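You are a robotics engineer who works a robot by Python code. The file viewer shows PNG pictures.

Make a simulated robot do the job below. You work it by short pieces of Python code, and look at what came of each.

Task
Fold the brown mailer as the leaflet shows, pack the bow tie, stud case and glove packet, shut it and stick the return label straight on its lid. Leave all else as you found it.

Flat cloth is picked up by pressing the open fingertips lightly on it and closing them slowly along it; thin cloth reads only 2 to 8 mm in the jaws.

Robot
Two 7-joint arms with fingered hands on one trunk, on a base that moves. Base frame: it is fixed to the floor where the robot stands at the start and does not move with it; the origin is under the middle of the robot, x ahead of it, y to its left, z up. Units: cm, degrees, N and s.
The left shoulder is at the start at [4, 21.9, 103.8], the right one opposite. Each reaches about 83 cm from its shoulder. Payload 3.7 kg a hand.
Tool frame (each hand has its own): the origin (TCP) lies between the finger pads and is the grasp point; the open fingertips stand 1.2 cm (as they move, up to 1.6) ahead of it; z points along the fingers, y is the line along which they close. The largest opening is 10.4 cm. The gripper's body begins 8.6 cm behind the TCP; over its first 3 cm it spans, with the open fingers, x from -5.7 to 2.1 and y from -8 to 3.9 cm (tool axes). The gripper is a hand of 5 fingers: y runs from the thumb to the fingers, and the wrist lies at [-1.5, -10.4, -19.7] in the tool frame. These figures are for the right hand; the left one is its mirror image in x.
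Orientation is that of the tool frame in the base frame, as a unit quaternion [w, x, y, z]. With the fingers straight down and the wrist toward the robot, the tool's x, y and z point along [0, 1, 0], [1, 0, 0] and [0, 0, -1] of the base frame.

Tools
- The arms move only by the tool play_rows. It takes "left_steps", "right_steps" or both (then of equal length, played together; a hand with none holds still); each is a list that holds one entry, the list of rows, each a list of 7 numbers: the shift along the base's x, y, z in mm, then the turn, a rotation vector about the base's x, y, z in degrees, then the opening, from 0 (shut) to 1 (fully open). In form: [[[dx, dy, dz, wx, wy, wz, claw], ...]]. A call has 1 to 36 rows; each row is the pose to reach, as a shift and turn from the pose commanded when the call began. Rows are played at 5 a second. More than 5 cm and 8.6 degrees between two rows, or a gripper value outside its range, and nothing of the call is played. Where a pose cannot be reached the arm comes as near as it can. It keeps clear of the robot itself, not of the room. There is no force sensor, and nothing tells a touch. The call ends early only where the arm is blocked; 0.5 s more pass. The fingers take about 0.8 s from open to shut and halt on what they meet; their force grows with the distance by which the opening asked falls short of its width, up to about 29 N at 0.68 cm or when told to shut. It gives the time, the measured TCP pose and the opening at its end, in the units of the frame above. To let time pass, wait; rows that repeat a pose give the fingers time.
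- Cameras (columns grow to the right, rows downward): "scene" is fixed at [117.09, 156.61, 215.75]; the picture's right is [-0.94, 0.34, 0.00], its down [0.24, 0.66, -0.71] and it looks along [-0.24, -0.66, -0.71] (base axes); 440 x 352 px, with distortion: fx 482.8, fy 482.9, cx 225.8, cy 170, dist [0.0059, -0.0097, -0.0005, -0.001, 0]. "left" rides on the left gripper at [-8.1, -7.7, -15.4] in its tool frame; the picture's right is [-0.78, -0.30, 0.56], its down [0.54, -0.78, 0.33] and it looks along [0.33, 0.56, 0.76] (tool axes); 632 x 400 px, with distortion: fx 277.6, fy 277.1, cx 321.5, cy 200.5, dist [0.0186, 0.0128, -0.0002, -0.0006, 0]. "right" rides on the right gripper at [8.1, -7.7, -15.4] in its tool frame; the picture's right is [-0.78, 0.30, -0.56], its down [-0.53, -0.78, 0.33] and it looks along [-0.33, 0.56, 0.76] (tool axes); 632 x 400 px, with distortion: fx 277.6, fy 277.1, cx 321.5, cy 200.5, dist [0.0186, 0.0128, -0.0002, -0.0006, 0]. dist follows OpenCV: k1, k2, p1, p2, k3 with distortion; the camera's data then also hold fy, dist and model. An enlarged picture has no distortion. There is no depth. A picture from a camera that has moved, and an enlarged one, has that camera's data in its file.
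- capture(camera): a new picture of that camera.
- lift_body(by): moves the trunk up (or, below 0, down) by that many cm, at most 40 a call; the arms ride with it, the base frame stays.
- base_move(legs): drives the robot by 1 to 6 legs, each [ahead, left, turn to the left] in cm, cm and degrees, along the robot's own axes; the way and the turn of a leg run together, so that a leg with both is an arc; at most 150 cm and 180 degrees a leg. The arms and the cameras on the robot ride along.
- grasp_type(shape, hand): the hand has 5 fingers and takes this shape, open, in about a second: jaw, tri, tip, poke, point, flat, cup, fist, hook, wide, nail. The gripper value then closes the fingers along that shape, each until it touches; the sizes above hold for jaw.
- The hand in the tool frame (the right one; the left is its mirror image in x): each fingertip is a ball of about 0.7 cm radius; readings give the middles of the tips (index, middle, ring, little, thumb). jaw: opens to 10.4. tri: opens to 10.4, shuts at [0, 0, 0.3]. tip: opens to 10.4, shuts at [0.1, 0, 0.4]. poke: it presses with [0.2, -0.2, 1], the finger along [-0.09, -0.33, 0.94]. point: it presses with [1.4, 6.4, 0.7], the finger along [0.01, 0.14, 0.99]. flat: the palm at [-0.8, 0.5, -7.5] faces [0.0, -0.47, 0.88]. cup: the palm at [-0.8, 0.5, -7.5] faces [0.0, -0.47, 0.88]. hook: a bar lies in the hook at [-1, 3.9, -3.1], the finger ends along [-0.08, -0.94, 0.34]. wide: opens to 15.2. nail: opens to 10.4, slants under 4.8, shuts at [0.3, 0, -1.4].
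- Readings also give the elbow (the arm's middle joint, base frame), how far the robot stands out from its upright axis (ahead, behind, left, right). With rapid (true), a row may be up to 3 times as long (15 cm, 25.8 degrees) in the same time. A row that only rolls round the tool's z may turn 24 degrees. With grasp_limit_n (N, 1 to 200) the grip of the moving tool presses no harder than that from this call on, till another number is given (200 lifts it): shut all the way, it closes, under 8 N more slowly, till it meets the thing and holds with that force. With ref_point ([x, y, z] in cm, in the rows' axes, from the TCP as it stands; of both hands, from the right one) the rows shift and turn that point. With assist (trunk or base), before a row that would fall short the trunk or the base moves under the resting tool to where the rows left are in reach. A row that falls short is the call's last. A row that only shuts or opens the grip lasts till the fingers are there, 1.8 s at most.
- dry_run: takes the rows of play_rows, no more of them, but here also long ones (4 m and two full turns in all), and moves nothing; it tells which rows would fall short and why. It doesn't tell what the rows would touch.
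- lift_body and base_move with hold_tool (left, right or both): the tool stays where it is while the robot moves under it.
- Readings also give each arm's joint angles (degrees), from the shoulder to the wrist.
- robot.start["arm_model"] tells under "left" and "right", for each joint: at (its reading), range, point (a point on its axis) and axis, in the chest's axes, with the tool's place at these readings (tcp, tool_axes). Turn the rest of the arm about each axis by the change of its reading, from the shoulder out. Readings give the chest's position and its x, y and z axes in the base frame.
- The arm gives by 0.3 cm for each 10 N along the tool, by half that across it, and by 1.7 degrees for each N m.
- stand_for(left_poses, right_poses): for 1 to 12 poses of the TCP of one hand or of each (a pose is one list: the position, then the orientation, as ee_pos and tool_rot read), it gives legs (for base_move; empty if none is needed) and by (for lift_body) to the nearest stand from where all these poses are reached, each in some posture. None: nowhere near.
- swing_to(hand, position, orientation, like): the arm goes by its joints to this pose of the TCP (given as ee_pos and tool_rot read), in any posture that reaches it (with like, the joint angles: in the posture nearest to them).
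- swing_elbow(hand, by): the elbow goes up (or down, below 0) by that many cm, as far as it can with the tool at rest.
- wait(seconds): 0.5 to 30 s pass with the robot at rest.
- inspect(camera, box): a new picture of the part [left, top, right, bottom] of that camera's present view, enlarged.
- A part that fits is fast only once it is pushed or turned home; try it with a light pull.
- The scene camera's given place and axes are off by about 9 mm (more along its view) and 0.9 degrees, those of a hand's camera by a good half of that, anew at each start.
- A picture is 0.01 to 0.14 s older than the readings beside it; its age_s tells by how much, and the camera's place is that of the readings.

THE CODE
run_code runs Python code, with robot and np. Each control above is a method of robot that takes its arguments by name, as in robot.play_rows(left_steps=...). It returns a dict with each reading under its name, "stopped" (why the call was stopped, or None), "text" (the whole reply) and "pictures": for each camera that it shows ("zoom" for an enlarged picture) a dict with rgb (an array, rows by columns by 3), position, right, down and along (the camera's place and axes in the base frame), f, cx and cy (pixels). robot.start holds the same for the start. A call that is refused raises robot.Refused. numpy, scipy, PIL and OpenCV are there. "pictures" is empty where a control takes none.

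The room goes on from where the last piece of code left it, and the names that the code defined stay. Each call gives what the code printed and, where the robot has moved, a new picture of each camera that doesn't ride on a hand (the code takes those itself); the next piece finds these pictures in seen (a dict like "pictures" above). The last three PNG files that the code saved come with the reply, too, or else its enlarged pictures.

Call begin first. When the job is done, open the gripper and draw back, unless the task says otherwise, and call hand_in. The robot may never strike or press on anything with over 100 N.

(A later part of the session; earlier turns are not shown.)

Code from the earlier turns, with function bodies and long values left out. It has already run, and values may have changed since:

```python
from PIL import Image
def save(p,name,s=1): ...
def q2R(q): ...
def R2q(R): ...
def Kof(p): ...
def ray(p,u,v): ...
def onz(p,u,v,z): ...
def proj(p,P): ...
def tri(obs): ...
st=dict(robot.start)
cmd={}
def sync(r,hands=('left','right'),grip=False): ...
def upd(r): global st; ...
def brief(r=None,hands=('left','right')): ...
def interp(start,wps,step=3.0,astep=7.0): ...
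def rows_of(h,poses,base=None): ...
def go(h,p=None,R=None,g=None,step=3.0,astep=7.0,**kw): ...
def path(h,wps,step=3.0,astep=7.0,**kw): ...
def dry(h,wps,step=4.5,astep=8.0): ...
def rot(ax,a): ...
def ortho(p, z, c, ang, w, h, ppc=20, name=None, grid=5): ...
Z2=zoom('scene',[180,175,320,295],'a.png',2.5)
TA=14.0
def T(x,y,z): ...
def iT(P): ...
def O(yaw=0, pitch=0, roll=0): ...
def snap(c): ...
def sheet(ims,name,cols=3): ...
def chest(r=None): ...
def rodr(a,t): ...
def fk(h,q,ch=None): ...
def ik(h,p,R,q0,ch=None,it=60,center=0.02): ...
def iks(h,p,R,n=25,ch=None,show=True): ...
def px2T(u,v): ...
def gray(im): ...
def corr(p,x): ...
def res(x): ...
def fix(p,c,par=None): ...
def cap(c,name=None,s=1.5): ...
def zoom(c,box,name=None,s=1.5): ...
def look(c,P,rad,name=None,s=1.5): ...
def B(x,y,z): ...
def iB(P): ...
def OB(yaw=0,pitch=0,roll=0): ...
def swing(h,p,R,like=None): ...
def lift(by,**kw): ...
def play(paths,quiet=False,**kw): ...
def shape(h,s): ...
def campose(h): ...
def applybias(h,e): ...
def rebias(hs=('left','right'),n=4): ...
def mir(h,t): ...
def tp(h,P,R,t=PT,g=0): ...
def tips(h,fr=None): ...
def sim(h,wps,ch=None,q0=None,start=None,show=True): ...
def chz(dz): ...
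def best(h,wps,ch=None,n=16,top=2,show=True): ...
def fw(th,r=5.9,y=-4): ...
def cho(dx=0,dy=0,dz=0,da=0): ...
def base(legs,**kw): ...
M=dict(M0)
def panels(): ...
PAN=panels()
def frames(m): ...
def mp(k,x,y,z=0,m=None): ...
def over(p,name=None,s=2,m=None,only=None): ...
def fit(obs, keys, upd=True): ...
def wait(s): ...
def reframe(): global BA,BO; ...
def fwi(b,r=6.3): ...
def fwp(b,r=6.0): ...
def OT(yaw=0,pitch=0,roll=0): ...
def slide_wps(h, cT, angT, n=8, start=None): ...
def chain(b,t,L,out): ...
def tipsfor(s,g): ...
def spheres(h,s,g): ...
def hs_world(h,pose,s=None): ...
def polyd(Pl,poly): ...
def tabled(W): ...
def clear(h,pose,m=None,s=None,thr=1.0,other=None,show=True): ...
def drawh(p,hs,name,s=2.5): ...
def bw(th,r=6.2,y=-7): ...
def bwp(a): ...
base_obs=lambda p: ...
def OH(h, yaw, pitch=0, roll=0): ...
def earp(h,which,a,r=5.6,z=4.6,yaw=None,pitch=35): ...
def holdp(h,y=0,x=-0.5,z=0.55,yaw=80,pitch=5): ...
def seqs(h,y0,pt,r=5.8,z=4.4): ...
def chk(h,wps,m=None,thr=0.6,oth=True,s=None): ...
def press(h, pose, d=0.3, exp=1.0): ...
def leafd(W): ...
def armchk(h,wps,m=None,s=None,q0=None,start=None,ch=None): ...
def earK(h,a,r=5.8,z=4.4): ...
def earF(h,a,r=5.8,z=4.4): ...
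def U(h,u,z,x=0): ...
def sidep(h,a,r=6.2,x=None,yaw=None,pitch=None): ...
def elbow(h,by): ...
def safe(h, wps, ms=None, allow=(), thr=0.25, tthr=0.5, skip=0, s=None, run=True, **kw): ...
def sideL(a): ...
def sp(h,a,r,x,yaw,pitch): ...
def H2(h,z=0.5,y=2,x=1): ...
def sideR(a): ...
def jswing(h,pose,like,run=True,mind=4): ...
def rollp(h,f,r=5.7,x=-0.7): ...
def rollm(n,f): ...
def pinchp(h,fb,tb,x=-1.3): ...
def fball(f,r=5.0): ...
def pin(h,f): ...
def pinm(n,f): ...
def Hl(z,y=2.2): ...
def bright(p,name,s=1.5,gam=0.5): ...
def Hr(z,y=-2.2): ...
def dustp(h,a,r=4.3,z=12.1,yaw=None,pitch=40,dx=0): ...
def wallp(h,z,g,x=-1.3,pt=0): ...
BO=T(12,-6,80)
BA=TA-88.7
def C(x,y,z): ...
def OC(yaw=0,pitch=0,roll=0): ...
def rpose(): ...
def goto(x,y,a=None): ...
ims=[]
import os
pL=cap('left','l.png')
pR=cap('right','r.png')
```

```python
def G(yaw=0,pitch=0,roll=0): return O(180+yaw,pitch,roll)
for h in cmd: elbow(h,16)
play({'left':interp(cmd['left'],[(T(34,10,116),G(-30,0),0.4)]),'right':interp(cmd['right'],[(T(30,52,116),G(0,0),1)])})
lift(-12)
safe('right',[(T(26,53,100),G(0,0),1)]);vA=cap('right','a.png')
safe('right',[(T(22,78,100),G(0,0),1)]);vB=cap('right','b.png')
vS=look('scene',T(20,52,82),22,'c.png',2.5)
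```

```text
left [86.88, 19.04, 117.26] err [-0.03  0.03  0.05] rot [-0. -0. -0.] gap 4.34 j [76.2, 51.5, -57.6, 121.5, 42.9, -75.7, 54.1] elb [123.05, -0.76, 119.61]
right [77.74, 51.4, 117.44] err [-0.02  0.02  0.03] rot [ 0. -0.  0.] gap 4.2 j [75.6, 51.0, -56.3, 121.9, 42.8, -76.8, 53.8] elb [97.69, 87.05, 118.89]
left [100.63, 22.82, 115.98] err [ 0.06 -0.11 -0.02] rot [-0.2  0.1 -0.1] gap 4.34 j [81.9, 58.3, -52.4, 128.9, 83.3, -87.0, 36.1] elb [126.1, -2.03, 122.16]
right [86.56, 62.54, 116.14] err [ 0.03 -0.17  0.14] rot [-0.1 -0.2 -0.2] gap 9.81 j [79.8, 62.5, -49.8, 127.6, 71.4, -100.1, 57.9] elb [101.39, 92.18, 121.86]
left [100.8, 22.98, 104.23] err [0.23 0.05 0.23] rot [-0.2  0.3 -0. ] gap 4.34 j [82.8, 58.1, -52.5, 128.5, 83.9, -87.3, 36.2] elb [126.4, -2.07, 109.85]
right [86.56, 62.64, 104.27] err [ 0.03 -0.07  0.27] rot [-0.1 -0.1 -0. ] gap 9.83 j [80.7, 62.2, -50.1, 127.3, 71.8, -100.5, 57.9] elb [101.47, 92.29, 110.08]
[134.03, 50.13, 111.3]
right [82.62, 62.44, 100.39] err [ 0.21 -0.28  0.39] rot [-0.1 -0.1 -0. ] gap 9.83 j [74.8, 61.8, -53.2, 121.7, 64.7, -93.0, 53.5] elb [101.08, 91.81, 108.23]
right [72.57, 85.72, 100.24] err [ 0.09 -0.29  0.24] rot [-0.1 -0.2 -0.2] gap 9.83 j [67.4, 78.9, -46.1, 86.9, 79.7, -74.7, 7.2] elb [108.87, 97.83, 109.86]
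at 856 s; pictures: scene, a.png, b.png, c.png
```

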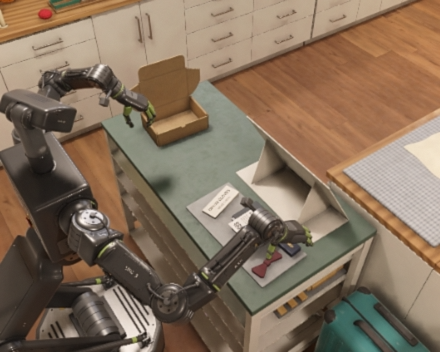

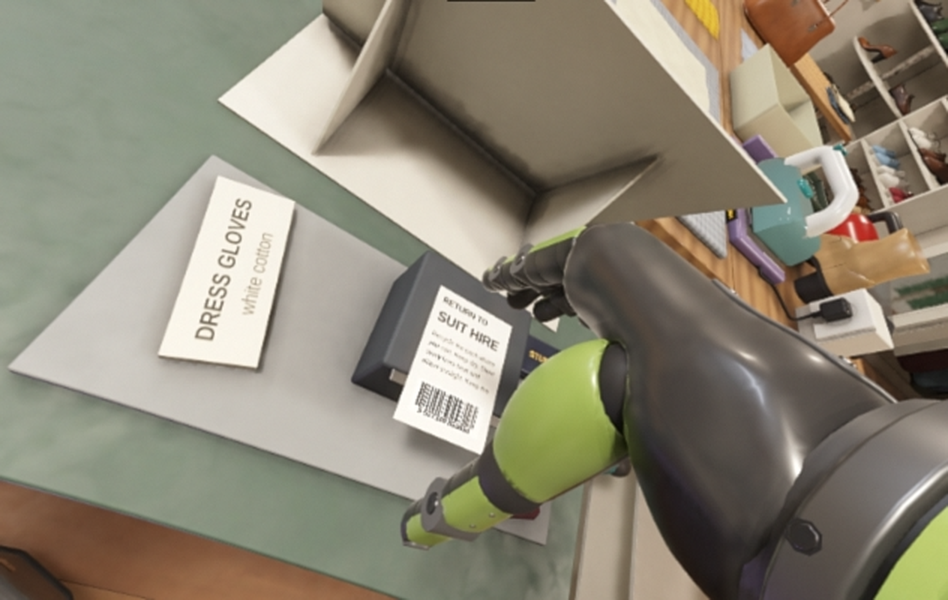

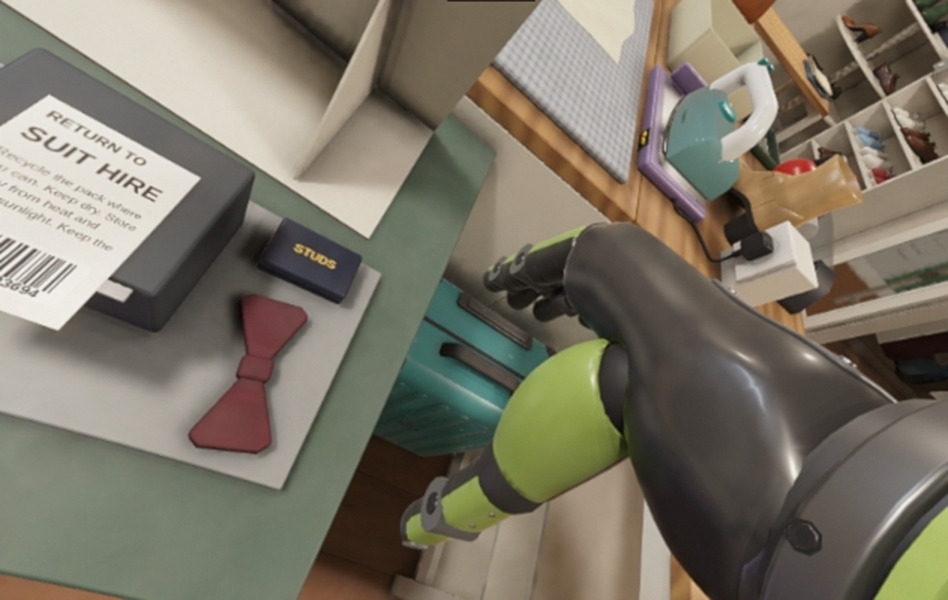

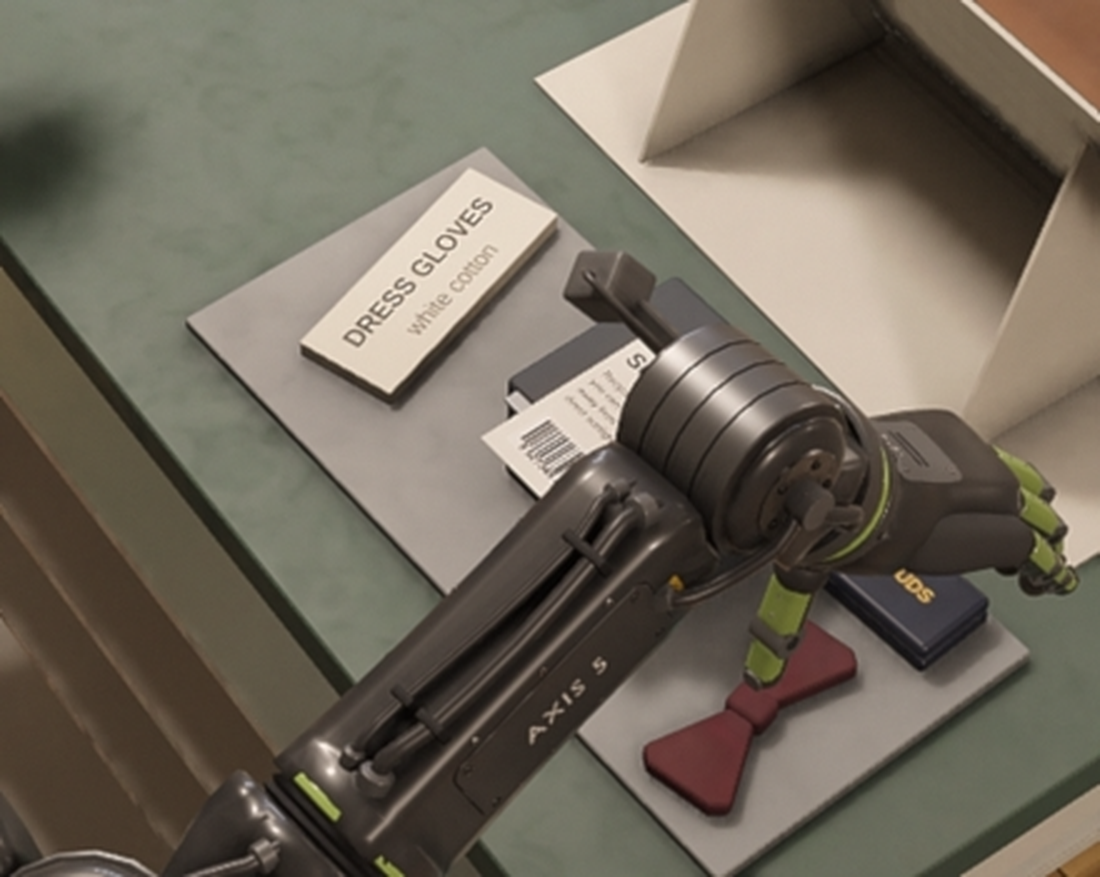

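```python
Z2f=fix(Z2,'scene')
def tr(*o):
    X,e=tri([(p,(u/s)-0.5*(1-1/s)-0.0,(v/s)-0.5*(1-1/s)) for p,s,u,v in o]);return np.round(iT(X),2),e
print('mat',tr((vA,1.5,9,368),(Z2f,2.5,80,235)),tr((vB,1.5,281,487),(Z2f,2.5,640,820)))
for a,b in (((159,355),(201,257)),((257,367),(296,312)),((295,201),(470,124)),((219,176),(378,74))): print('glove',tr((vA,1.5,*a),(Z2f,2.5,*b)))
for a,b in (((440,286),(582,237)),((512,325),(690,340)),((393,418),(391,357)),((481,453),(498,465))): print('label',tr((vA,1.5,*a),(Z2f,2.5,*b)))
print('label',tr((vB,1.5,49,95),(Z2f,2.5,582,237),(vA,1.5,440,286)),tr((vB,1.5,201,177),(Z2f,2.5,690,340)),tr((vB,1.5,58,329),(Z2f,2.5,498,465)))
for a,b in (((257,262),(744,487)),((338,301),(853,586)),((362,258),(922,531)),((284,218),(814,436))): print('stud',tr((vB,1.5,*a),(Z2f,2.5,*b)))
for a,b in (((255,367),(674,638)),((190,434),(562,682)),((269,447),(650,742)),((243,298),(700,541)),((306,315),(783,587))): print('bow',tr((vB,1.5,*a),(Z2f,2.5,*b)))
print('disp',tr((vB,1.5,38,48),(Z2f,2.5,596,190)),tr((vB,1.5,254,169),(Z2f,2.5,762,343)),tr((vB,1.5,155,296),(Z2f,2.5,580,450)))
ortho(vB,82,T(16,67,80),TA+180,26,26,36,'a.png',grid=2);
```

```text
mat (array([31.11, 34.22, 80.98]), [0.19, 0.19]) (array([27.65, 75.74, 80.98]), [0.22, 0.22])
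glove (array([27.42, 39.54, 82.08]), [0.26, 0.26])
glove (array([25.31, 44.82, 81.8 ]), [0.26, 0.26])
glove (array([11.13, 39.36, 81.47]), [0.19, 0.19])
glove (array([13.19, 33.99, 81.53]), [0.23, 0.23])
label (array([14.45, 52.87, 88.13]), [0.28, 0.28])
label (array([13.81, 60.5 , 88.23]), [0.13, 0.13])
label (array([25.93, 53.84, 88.35]), [0.25, 0.25])
label (array([25.23, 61.37, 88.22]), [0.19, 0.19])
label (array([14.58, 52.85, 88.16]), [0.2, 0.38, 0.19]) (array([13.61, 60.21, 87.7 ]), [0.2, 0.2]) (array([25.59, 61.8 , 89.24]), [0.18, 0.18])
stud (array([14.21, 65.33, 82.57]), [0.42, 0.42])
stud (array([13.16, 72.03, 81.89]), [0.46, 0.46])
stud (array([ 8.66, 71.68, 82.34]), [0.27, 0.27])
stud (array([ 9.22, 64.56, 81.89]), [0.33, 0.33])
bow (array([21.35, 69.68, 81.96]), [0.26, 0.26])
bow (array([26.9 , 68.88, 82.24]), [0.22, 0.22])
bow (array([25.71, 73.5 , 82.41]), [0.35, 0.35])
bow (array([17.14, 66.11, 81.75]), [0.28, 0.28])
bow (array([16.  , 70.52, 82.42]), [0.38, 0.38])
disp (array([ 6.13, 43.79, 77.8 ]), [0.07, 0.07]) (array([10.56, 61.86, 87.2 ]), [0.1, 0.1]) (array([22.57, 63.78, 90.24]), [0.12, 0.12])
at 856 s; pictures: a.png
```

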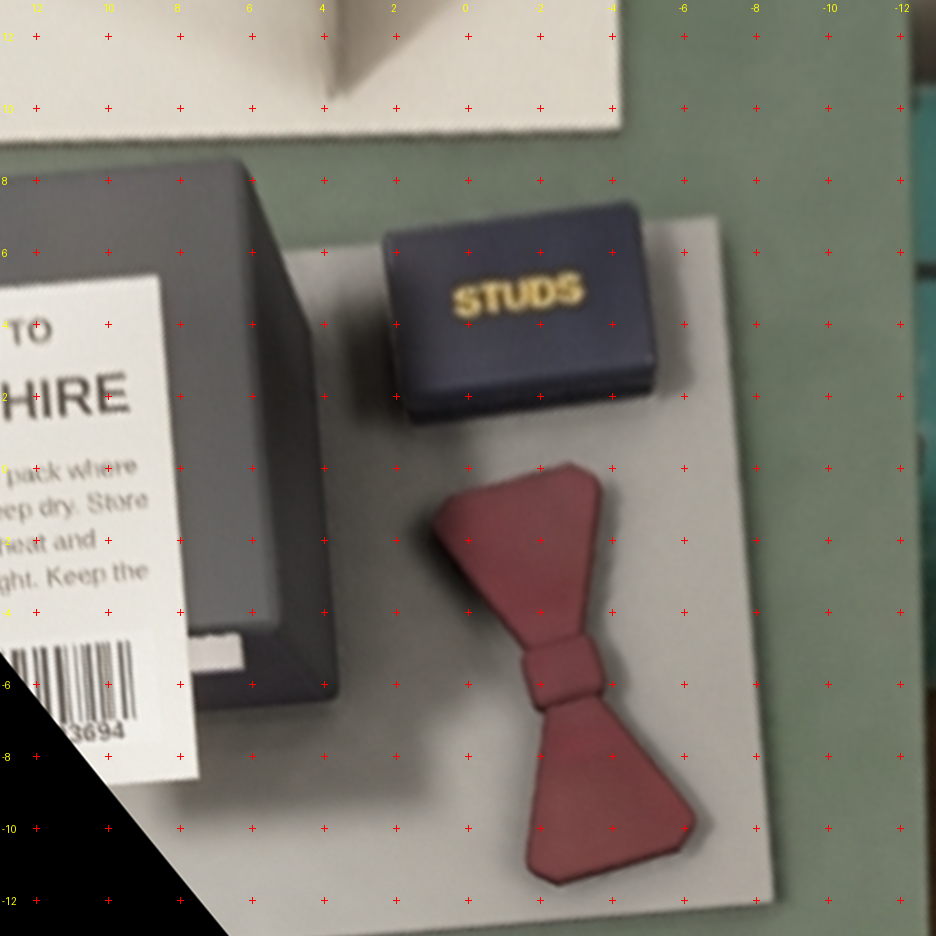

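```python
safe('right',[(T(25,74,94),G(20,0),1)]);vC=cap('right','a.png')
zC=look('right',T(17,68,81),8,'b.png')
```

```text
right [76.44, 82.45, 94.29] err [ 0.08 -0.4   0.29] rot [ 0.2 -0.1  0.1] gap 9.83 j [56.5, 85.5, -48.8, 94.2, 95.1, -61.7, -11.8] elb [111.93, 99.28, 110.01]
at 857 s; pictures: scene, a.png, b.png
```

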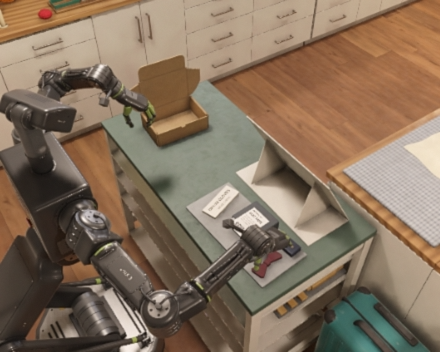

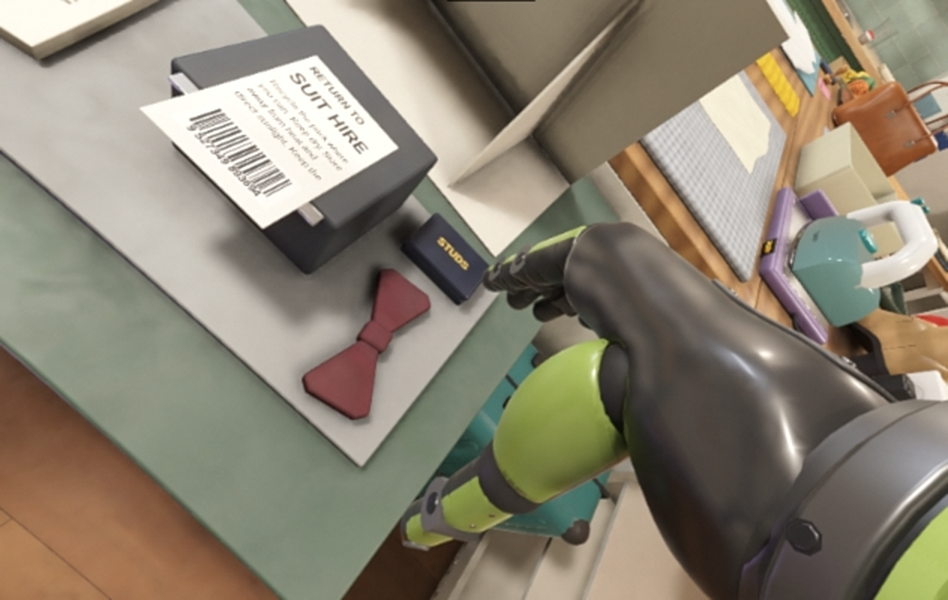

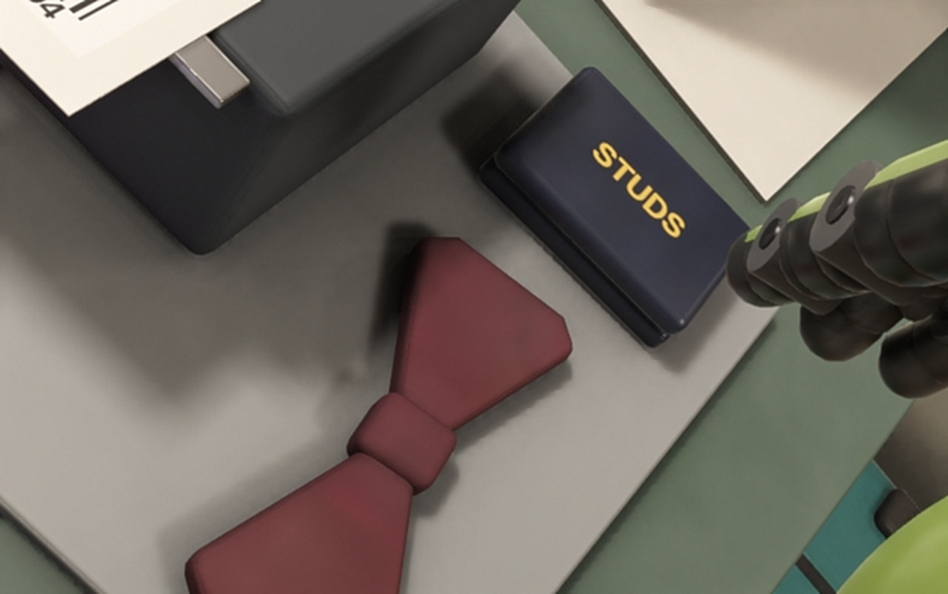

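```python
print('mat corner',tr((vB,1.5,281,487),(vC,1.5,361,465),(vA,1.5,546,544)))
print('label',tr((vA,1.5,440,286),(vC,1.5,316,55),(vB,1.5,49,95)),tr((vA,1.5,393,418),(vC,1.5,138,108)),tr((vA,1.5,481,453),(vC,1.5,263,228),(vB,1.5,58,329)),tr((vB,1.5,201,177),(vC,1.5,399,148)))
print('STUDS text',tr((vB,1.5,315,258),(vC,1.5,453,254)),tr((vB,1.5,315,258),(zC,1.5,639,190)),'knot',tr((vB,1.5,255,367),(zC,1.5,405,435)))
print('glove',tr((vA,1.5,257,367),(vC,1.5,31,52)))
for z in (82.6,): print([np.round(iT(onz(zC,u/1.5,v/1.5,z)),2) for u,v in ((492,155),(590,66),(678,333))])
print([np.round(iT(onz(zC,u/1.5,v/1.5,80.4)),2) for u,v in ((480,180),(653,347),(202,256))])
print([np.round(iT(onz(vA,u/1.5,v/1.5,81.6)),2) for u,v in ((159,355),(257,367),(295,201),(219,176))])
safe('right',[(T(30,58,106),G(20,0),0.5)],quiet=True)
goto(71,8,181);rebias(n=2)
safe('left',[(U('left',0.35,14,-1.8),OH('left',90,0),0.4)]);armchk('left',[wallp('left',4.6,0.4,-1.8)])
pL=cap('left');over(pL,'l.png',1.5);pS=look('scene',B(0,0,8),20);over(pS,'a.png',2.5);
```

```text
mat corner (array([27.83, 75.67, 80.72]), [0.01, 0.02, 0.02])
label (array([14.81, 52.86, 88.27]), [0.07, 0.12, 0.06]) (array([26.17, 53.78, 88.36]), [0.02, 0.02]) (array([25.46, 61.33, 88.21]), [0.05, 0.05, 0.09]) (array([14.44, 60.64, 88.73]), [0.03, 0.03])
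STUDS text (array([12.22, 68.52, 83.58]), [0.01, 0.01]) (array([12.3 , 68.52, 83.73]), [0.01, 0.01]) knot (array([21.68, 69.58, 82.29]), [0.01, 0.01])
glove (array([25.57, 44.75, 81.5 ]), [0.07, 0.07])
[array([14.61, 65.34, 82.6 ]), array([ 9.78, 64.81, 82.6 ]), array([13.54, 72.3 , 82.6 ])]
[array([13.85, 65.45, 80.4 ]), array([12.87, 72.36, 80.4 ]), array([21.72, 63.14, 80.4 ])]
[array([27.58, 39.39, 81.6 ]), array([25.52, 44.78, 81.6 ]), array([11.45, 39.46, 81.6 ]), array([13.5 , 34.11, 81.6 ])]
None [137.42, 30.29, -164.9] T: [ 71.02   8.26 111.84] [49.2, 37.1, 55.5, 59.4]
(array([71.02,  8.26]), np.float64(-178.96598301459292))
bias left [-0.17  0.12  0.12 -0.16  0.02 -0.08]
bias right [-0.15  0.22  0.08 -0.05  0.16  0.  ]
left [93.89, 4.77, 94.0] err [-0.07 -0.19  0.  ] rot [0.2 0.1 0.3] gap 4.34 j [74.1, 42.7, -66.7, 119.5, 51.0, -91.9, 65.4] elb [121.02, -17.5, 105.78]
leaflet (38.2, 'cam', 0) arm-box (4.8, 'dL', 3)
at 865 s; pictures: scene, l.png, a.png
```

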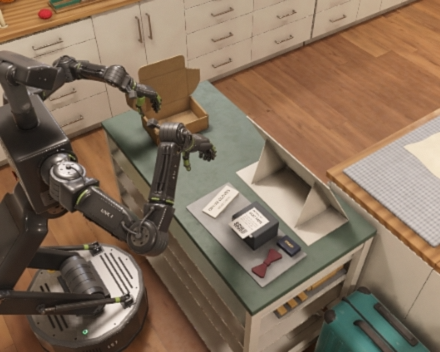

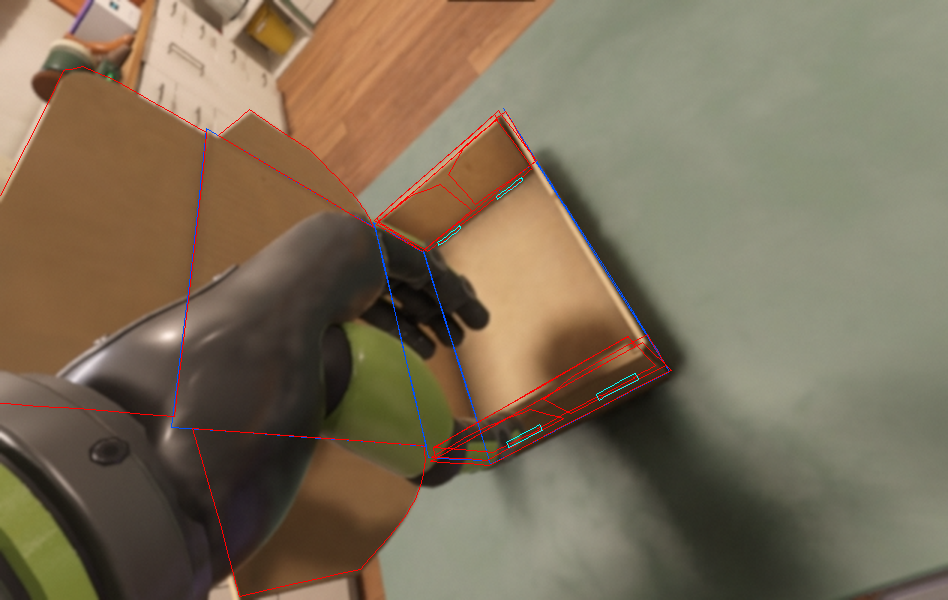

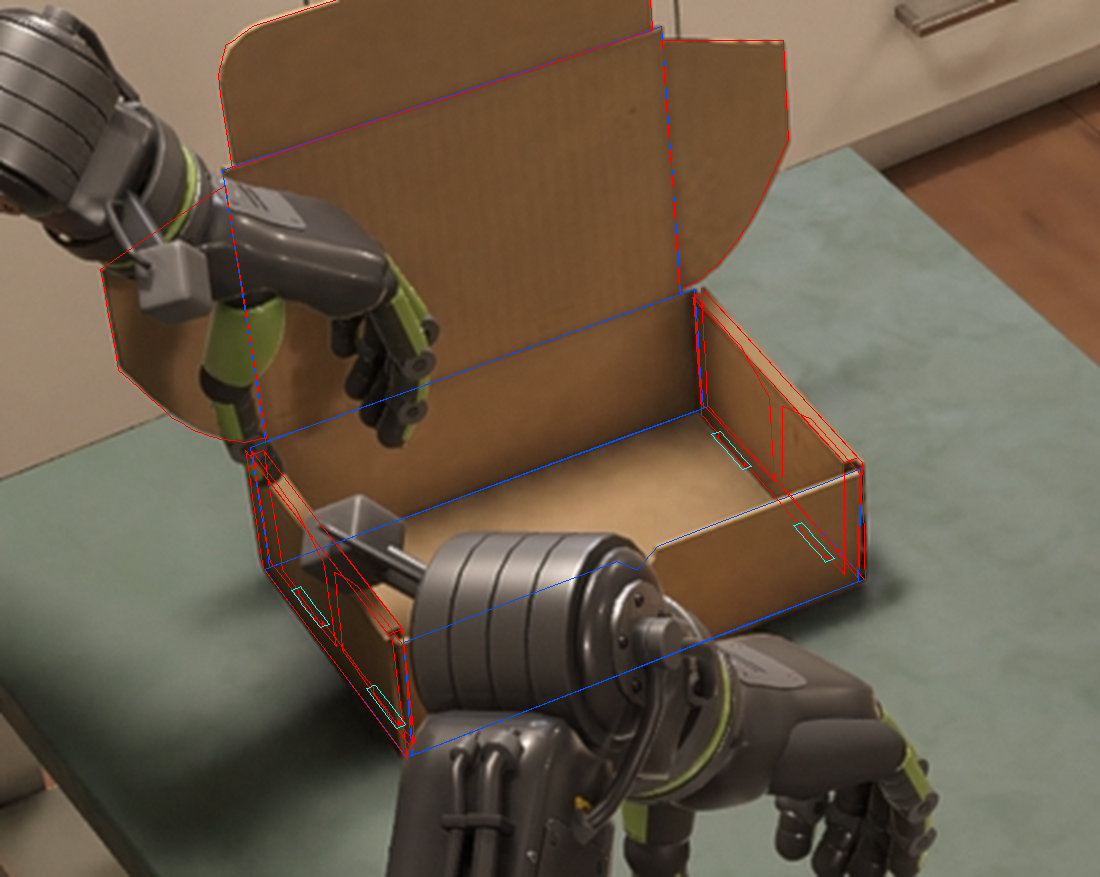

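```python
print(M, BO, BA)
pl=cap('left','l.png'); pr=cap('right','r.png'); ps=cap('scene','s.png')
```

```text
{'x': 0, 'y': 0, 'z': 0, 'yaw': 0, 'rx': 0, 'ry': 0, 'F': 85.66059667036471, 'K': 88.42127319265185, 'eFL': 90, 'eFR': 90, 'eKL': 90, 'eKR': 90, 'sL': 90, 'sR': 90, 'pL': 90, 'pR': 90, 'iL': 90, 'iR': 90, 'lid': 0, 'tuck': 0, 'dL': 0, 'dR': 0} [83.07  0.83 80.  ] -78.10197958145451
at 865 s; pictures: l.png, r.png, s.png
```

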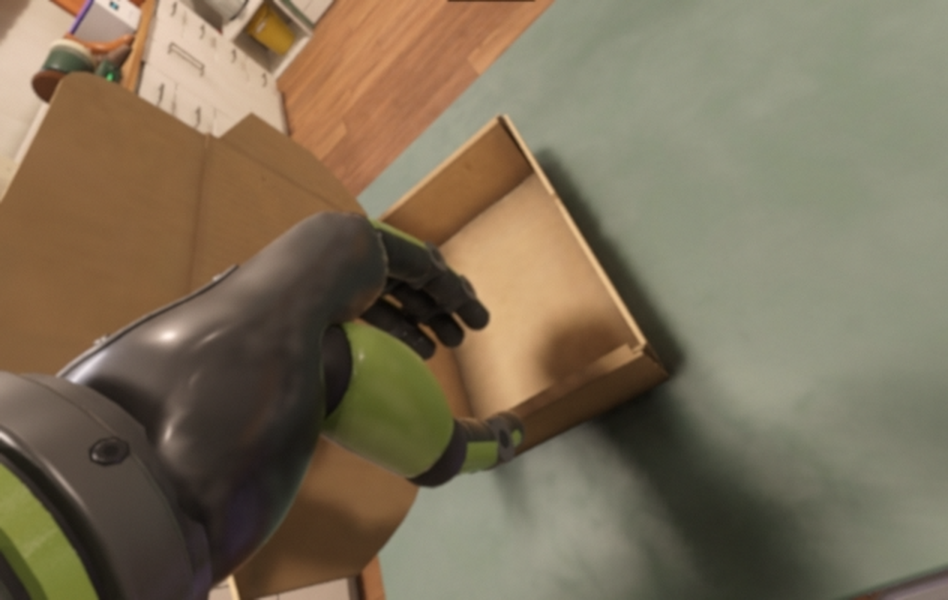

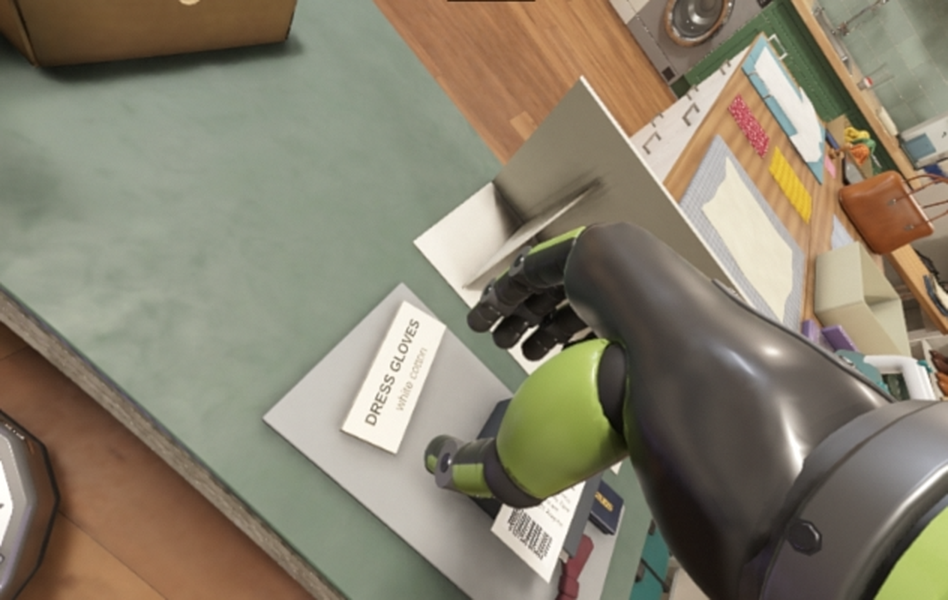

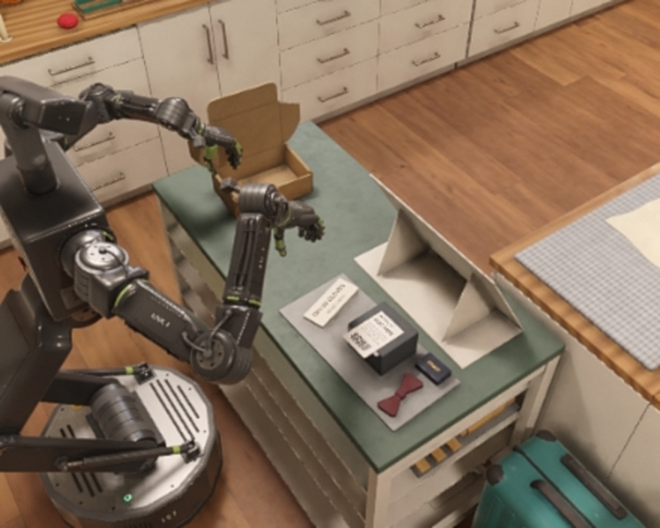

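```python
print(brief())
w=wallp('left',4.6,0.4,-1.8); print(w, iB(w[0]))
print(iB(cmd['left'][0]), cmd['left'][2])
```

```text
left [93.89, 4.77, 94.0] err [-0.07 -0.19  0.  ] rot [0.2 0.1 0.3] gap 4.34 j [74.1, 42.7, -66.7, 119.5, 51.0, -91.9, 65.4] elb [121.02, -17.5, 105.78]
right [88.17, 49.25, 106.18] err [ 0.11 -0.01 -0.03] rot [-0.1 -0.1 -0. ] gap 5.12 j [74.8, 74.5, -42.1, 118.4, 86.9, -87.5, 23.8] elb [110.27, 76.94, 110.4]
None
(array([93.96,  4.96, 84.6 ]), array([[ 0.21, -0.98,  0.  ],
       [-0.98, -0.21,  0.  ],
       [ 0.  ,  0.  , -1.  ]]), 0.4) [-1.8 11.5  4.6]
[-1.8 11.5 14. ] 0.4
at 865 s; pictures: none, as the robot has not moved
```

```python
safe('left',[wallp('left',4.6,0.4,-1.8)])
go('left',g=0,grasp_limit_n=15)
print(brief())
w=slide_wps('left',(21,-2),-88.7)
dry('left',w)
pl=cap('left','l.png')
```

```text
left [94.34, 4.95, 84.48] err [ 0.38 -0.01 -0.12] rot [0.1 0.2 0.3] gap 4.34 j [63.8, 43.9, -73.6, 118.5, 38.2, -82.1, 68.4] elb [122.8, -17.48, 101.65]
left [94.23, 4.89, 84.41] err [ 0.27 -0.07 -0.19] rot [0.2 0.  0.1] gap 0.43 j [63.9, 43.9, -73.6, 118.5, 38.3, -82.2, 68.3] elb [122.8, -17.48, 101.65]
left [94.23, 4.89, 84.41] err [ 0.27 -0.07 -0.19] rot [0.2 0.  0.1] gap 0.43 j [63.9, 43.9, -73.6, 118.5, 38.3, -82.2, 68.3] elb [122.8, -17.48, 101.65]
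right [88.28, 49.27, 106.21] err [ 0.22  0.02 -0.01] rot [-0.1 -0.1 -0. ] gap 5.12 j [75.0, 74.3, -42.1, 118.3, 87.0, -87.8, 23.8] elb [110.16, 77.17, 110.5]
None
every row is in reach
left fingertips at the last pose, as now bent (base frame): [[100.8, 13.2, 84.2], [101.2, 11.6, 84.2], [101.8, 10.0, 84.5], [102.2, 8.5, 85.8], [102.9, 13.2, 84.3]]
at 868 s; pictures: scene, l.png
```

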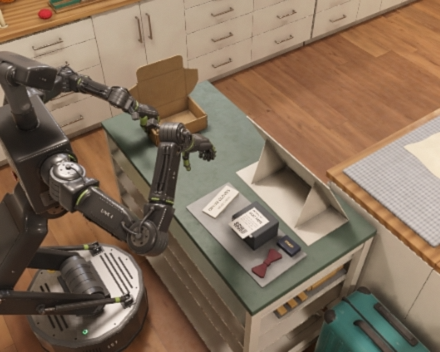

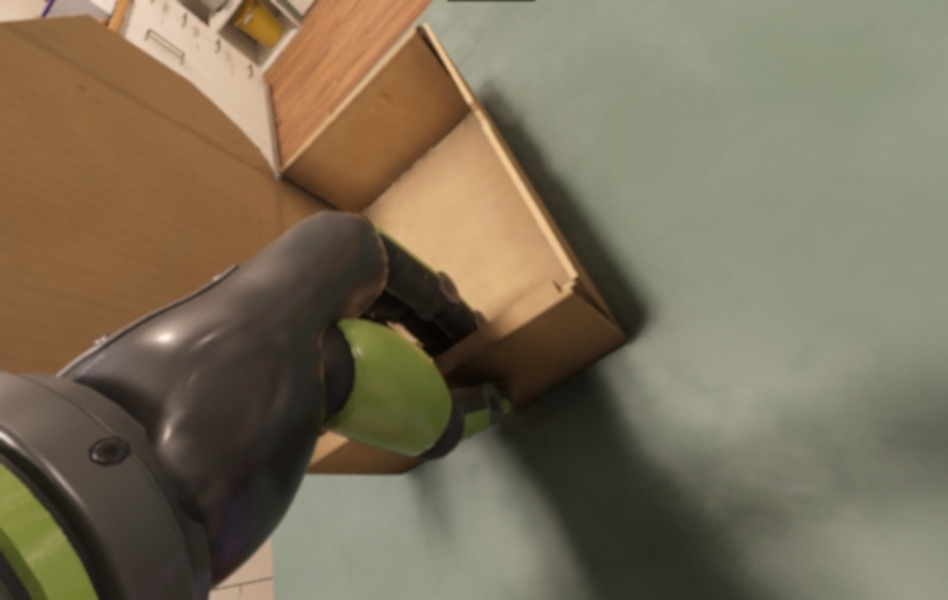

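```python
path('left',w,step=1.5)
BO=T(21,-2,80);BA=TA-88.7
go('left',g=0.4,grasp_limit_n=200)
go('left',U('left',0.35,16,-1.8))
pl=cap('left','l.png');over(pl,'o1.png',1.5)
pr=cap('right');over(pr,'o2.png',1.5)
```

```text
left [101.68, 12.53, 84.42] err [ 0.2  -0.38 -0.18] rot [-0.2  0.1  0.2] gap 0.25 j [61.0, 34.4, -77.9, 132.9, 31.0, -102.1, 85.8] elb [119.85, -13.94, 98.94]
left [101.66, 12.56, 84.43] err [ 0.18 -0.35 -0.17] rot [-0.2 -0.   0.2] gap 4.08 j [61.1, 34.3, -77.9, 132.8, 31.1, -102.2, 85.7] elb [119.79, -13.81, 98.87]
left [101.45, 12.8, 95.9] err [-0.03 -0.11 -0.1 ] rot [-0.2 -0.   0.2] gap 4.11 j [84.6, 33.4, -76.8, 134.0, 56.1, -104.8, 92.2] elb [116.43, -14.36, 110.43]
at 873 s; pictures: scene, l.png, o1.png, o2.png
```

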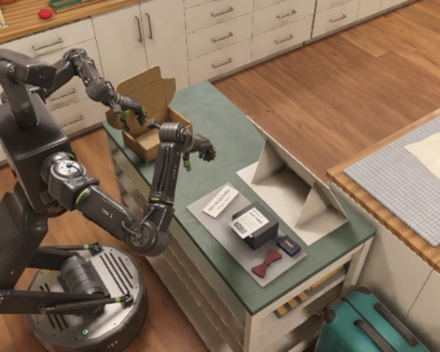

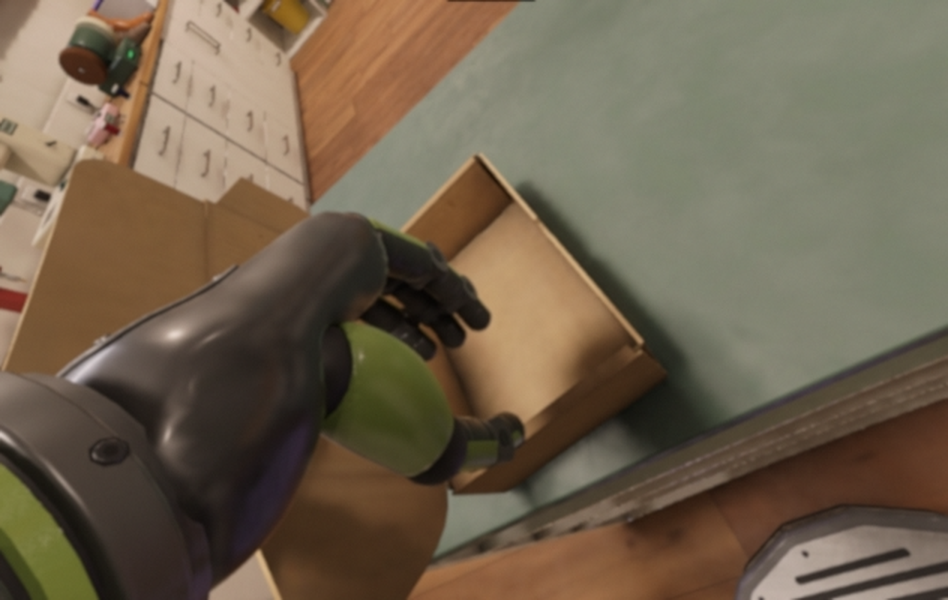

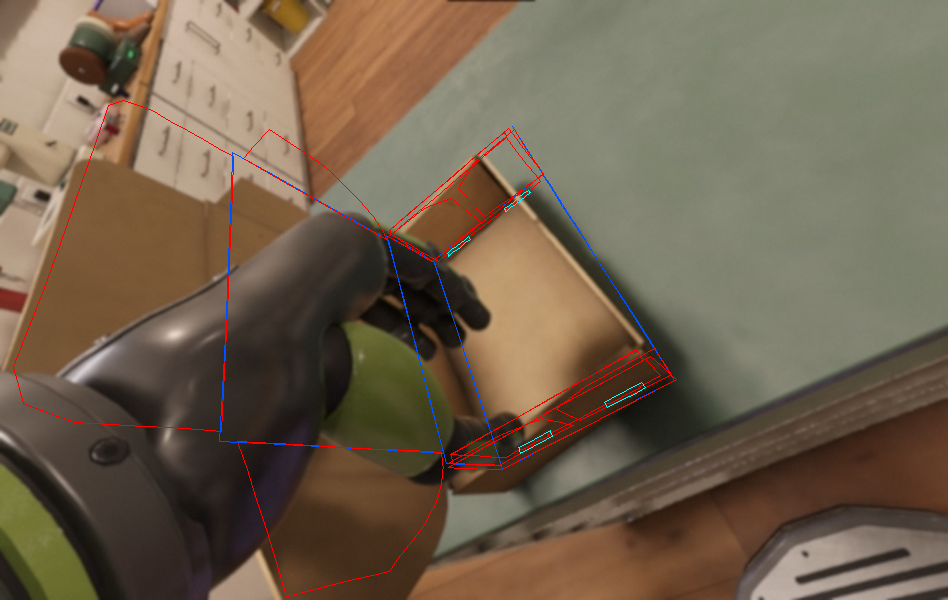

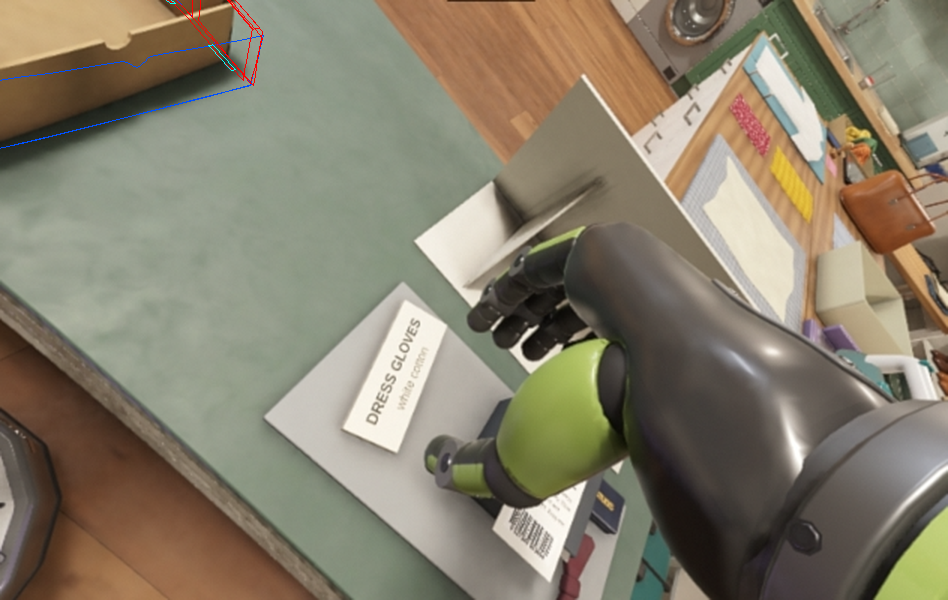

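```python
for k,v in PAN.items(): print(k,v[:3],np.round(np.array(v[3]),2).tolist())
```

```text
base (None, None, None) [[-7.55, -11.85], [7.55, -11.85], [7.55, 11.85], [-7.55, 11.85]]
F ('base', (-7.55, 0), (0, 1)) [[-7.55, 11.55], [-14.7, 11.55], [-14.7, 1.0], [-13.7, 0.0], [-14.7, -1.0], [-14.7, -11.55], [-7.55, -11.55]]
K ('base', (7.55, 0), (0, -1)) [[7.55, 11.55], [14.6, 11.55], [14.6, -11.55], [7.55, -11.55]]
lid ('K', (14.6, 0), (0, -1)) [[14.6, 10.8], [29.35, 10.8], [29.35, -10.8], [14.6, -10.8]]
tuck ('lid', (29.3, 0), (0, -1)) [[29.3, 10.35], [34.0, 10.35], [35.3, 9.8], [35.8, 8.5], [35.8, -8.5], [35.3, -9.8], [34.0, -10.35], [29.3, -10.35]]
eFL ('F', (0, 11.5), (1, 0)) [[-7.85, 11.5], [-7.85, 18.7], [-12.8, 18.7], [-14.1, 16.1], [-14.4, 11.5]]
eKL ('K', (0, 11.5), (1, 0)) [[7.85, 11.5], [7.85, 18.7], [12.8, 18.7], [14.1, 16.1], [14.35, 11.5]]
sL ('base', (0, 11.85), (1, 0)) [[-7.65, 11.85], [-7.65, 18.9], [7.65, 18.9], [7.65, 11.85]]
pL ('sL', (0, 18.9), (1, 0)) [[-7.2, 18.9], [-7.2, 19.6], [7.2, 19.6], [7.2, 18.9]]
iL ('pL', (0, 19.6), (1, 0)) [[-7.15, 19.6], [-6.95, 26.5], [-5.3, 26.5], [-5.3, 26.8], [-2.7, 26.8], [-2.7, 26.5], [2.7, 26.5], [2.7, 26.8], [5.3, 26.8], [5.3, 26.5], [6.95, 26.5], [7.15, 19.6]]
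dL ('lid', (0, 10.75), (1, 0)) [[14.8, 10.75], [15.0, 11.8], [15.6, 12.9], [16.5, 14.0], [17.7, 15.0], [21.1, 17.0], [26.5, 17.0], [28.6, 10.8]]
eFR ('F', (0, -11.5), (-1, 0)) [[-7.85, -11.5], [-7.85, -18.7], [-12.8, -18.7], [-14.1, -16.1], [-14.4, -11.5]]
eKR ('K', (0, -11.5), (-1, 0)) [[7.85, -11.5], [7.85, -18.7], [12.8, -18.7], [14.1, -16.1], [14.35, -11.5]]
sR ('base', (0, -11.85), (-1, 0)) [[-7.65, -11.85], [-7.65, -18.9], [7.65, -18.9], [7.65, -11.85]]
pR ('sR', (0, -18.9), (-1, 0)) [[-7.2, -18.9], [-7.2, -19.6], [7.2, -19.6], [7.2, -18.9]]
iR ('pR', (0, -19.6), (-1, 0)) [[-7.15, -19.6], [-6.95, -26.5], [-5.3, -26.5], [-5.3, -26.8], [-2.7, -26.8], [-2.7, -26.5], [2.7, -26.5], [2.7, -26.8], [5.3, -26.8], [5.3, -26.5], [6.95, -26.5], [7.15, -19.6]]
dR ('lid', (0, -10.75), (-1, 0)) [[14.8, -10.75], [15.0, -11.8], [15.6, -12.9], [16.5, -14.0], [17.7, -15.0], [21.1, -17.0], [26.5, -17.0], [28.6, -10.8]]
at 873 s; pictures: none, as the robot has not moved
```

```python
fit([(pl,1.5,479,156,'F',-14.7,-11.55),(pl,1.5,646,343,'F',-14.7,11.55),(pl,1.5,669,375,'base',-7.6,11.95),(pl,1.5,508,490,'base',7.6,11.95),(pl,1.5,453,491,'sL',7.65,18.9),(pl,1.5,207,203,'tuck',29.3,-10.35),(pr,1.5,118,48,'F',-13.7,0),(pr,1.5,233,4,'F',-14.7,-11.55),(pr,1.5,229,57,'base',-7.6,-11.85)],['x','y','yaw','lid'])
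reframe()
over(pl,'o1.png',1.5);over(pr,'o2.png',1.5)
```

```text
{'x': 1.88, 'y': 0.76, 'yaw': 8.16, 'lid': 0.22} res [ 1. -4. -2.  0.  0.  3.  1.  3.  1.  4. -1. -1.  4. -3.  4. -2.  0. -1.]
B at T [21.81 -3.86 80.  ] ang -80.54269167154418
at 873 s; pictures: o1.png, o2.png
```

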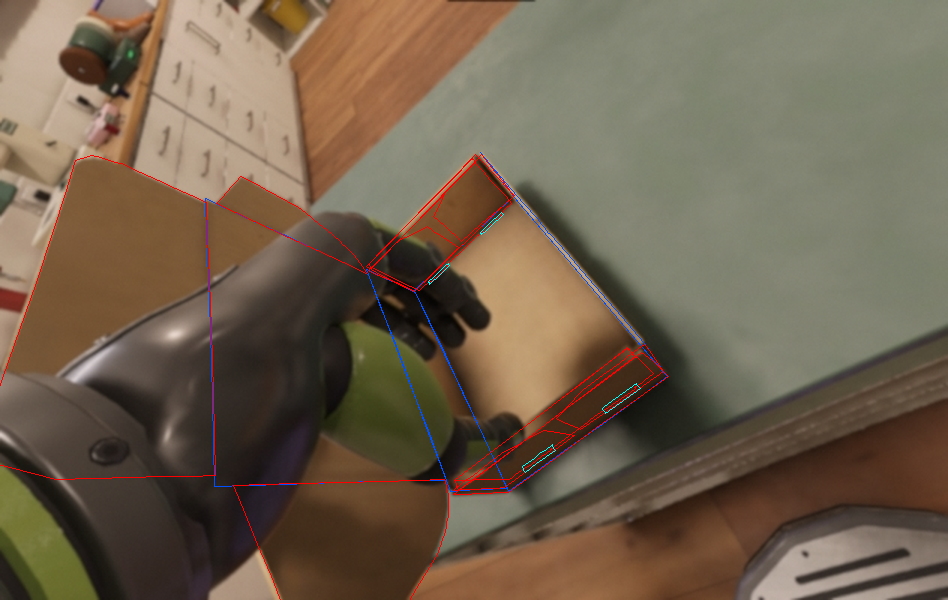

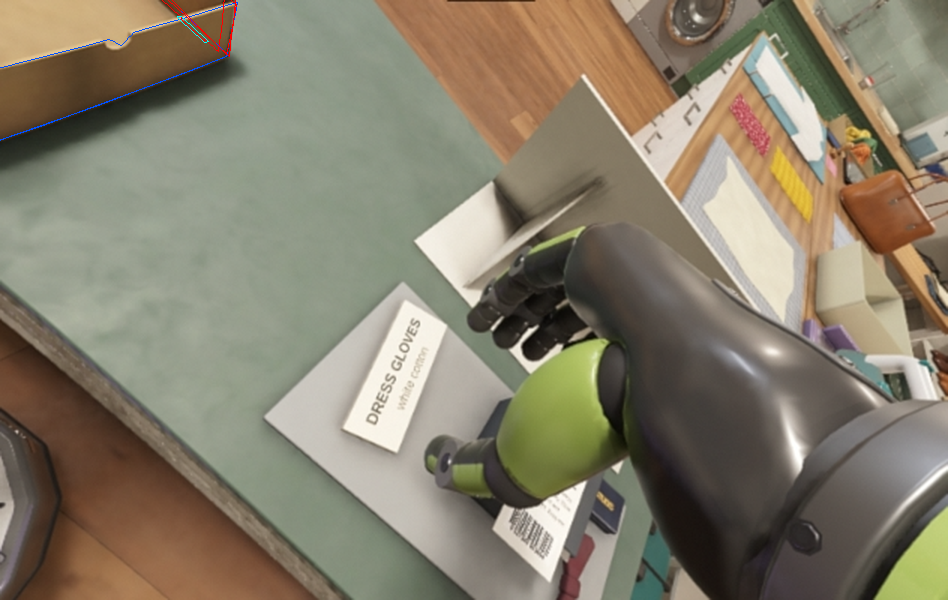

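```python
w=[(T(30,-2,104),cmd['left'][1],0.4),(T(27,-6,118),G(-10,20),0.4)]
sim('left',w)
print(st['chest'] if 'chest' in st else [k for k in st.keys()])
```

```text
[114.  39. -91. 127.  76. -89.  88.] e 0.0 m 17 elb [ 44. -32. 123.] wr [ 40.  -3. 124.]
[122.  52. -81. 125.  75. -81.  65.] e 0.0 m 19 elb [ 50. -37. 124.] wr [ 43. -10. 133.]
['stopped', 'text', 'time_s', 'left_ee_pos', 'left_tool_rot', 'left_finger_gap', 'left_shape', 'left_fingertips', 'left_joint angles', 'left_elbow', 'right_ee_pos', 'right_tool_rot', 'right_finger_gap', 'right_shape', 'right_fingertips', 'right_joint angles', 'right_elbow', "left joints allow a turn about the tool's z of", 'trunk travel left (down, up)', 'robot x, y, heading', 'stands out', 'chest position', 'chest axes', 'pictures']
at 873 s; pictures: none, as the robot has not moved
```

```python
safe('left',w)
go('right',T(28,36,108),G(40))
goto(71,43,181)
rebias(n=2)
print(brief())
pr=cap('right','r.png')
```

```text
left [97.4, 5.71, 118.09] err [-0.25 -0.    0.09] rot [-0.   0.1  0.1] gap 4.11 j [107.4, 47.9, -62.9, 124.2, 70.2, -92.0, 62.3] elb [124.04, -19.16, 119.92]
right [88.61, 46.8, 107.81] err [ 0.15  0.1  -0.19] rot [-0.2 -0.2  0.1] gap 5.12 j [70.4, 68.4, -35.2, 112.5, 95.7, -89.3, 3.4] elb [107.53, 74.94, 110.2]
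None [128.39, 62.93, -164.8] T: [ 70.91  42.36 112.85] [49.7, 36.5, 51.5, 58.7]
(array([70.91, 42.36]), np.float64(-178.71020744739545))
bias left [ 0.11 -0.1  -0.15  0.12  0.06 -0.02]
bias right [-0.02 -0.09  0.13  0.07  0.04  0.05]
left [89.38, 38.53, 117.9] err [ 0.02  0.05 -0.12] rot [ 0.  -0.  -0.1] gap 4.11 j [106.8, 48.3, -63.0, 125.1, 69.7, -91.7, 62.7] elb [116.22, 13.41, 120.39]
right [80.39, 79.55, 108.07] err [ 0.01 -0.07  0.06] rot [-0.   0.1  0.1] gap 5.12 j [70.6, 68.3, -35.1, 112.4, 95.7, -89.5, 3.5] elb [98.95, 107.92, 110.25]
None
at 881 s; pictures: scene, r.png
```

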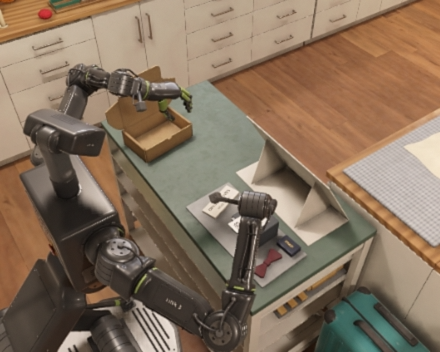

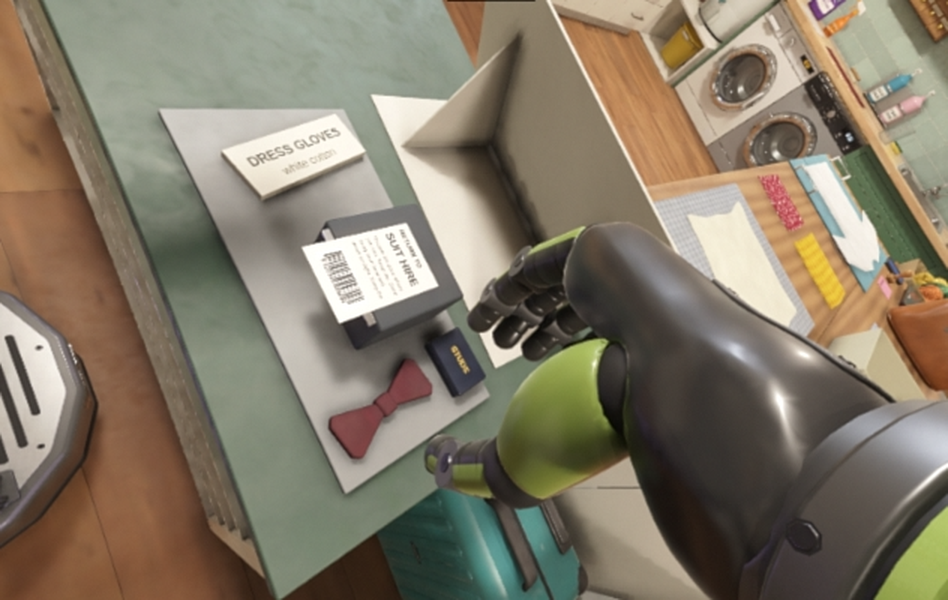

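```python
z1=look('right',T(17,67,82),11,'z1.png')
print(dry('right',[(T(22,70,98),G(90),0.5)]))
sim('right',[(T(22,70,98),G(90),0.5),(T(21.7,69.6,82),G(105),0.5)])
```

```text
every row is in reach
right fingertips at the last pose, as now bent (base frame): [[75.8, 75.2, 97.5], [74.2, 74.8, 97.6], [72.6, 74.4, 98.0], [71.2, 73.7, 99.2], [73.6, 81.5, 97.6]]
{'stopped': None, 'text': 'every row is in reach\nright fingertips at the last pose, as now bent (base frame): [[75.8, 75.2, 97.5], [74.2, 74.8, 97.6], [72.6, 74.4, 98.0], [71.2, 73.7, 99.2], [73.6, 81.5, 97.6]]', 'every row is in reach': '', 'right fingertips at the last pose, as now bent (base frame)': [[75.8, 75.2, 97.5], [74.2, 74.8, 97.6], [72.6, 74.4, 98.0], [71.2, 73.7, 99.2], [73.6, 81.5, 97.6]], 'pictures': {}}
[ 75.  56. -58.  81. 112. -92. -61.] e 0.0 m 23 elb [ 47.  89. 109.] wr [ 21.  80. 118.]
[ 63.  49. -65.  70. 110. -86. -89.] e 0.0 m 29 elb [ 46.  87. 104.] wr [ 18.  79. 102.]
at 881 s; pictures: scene, z1.png
```

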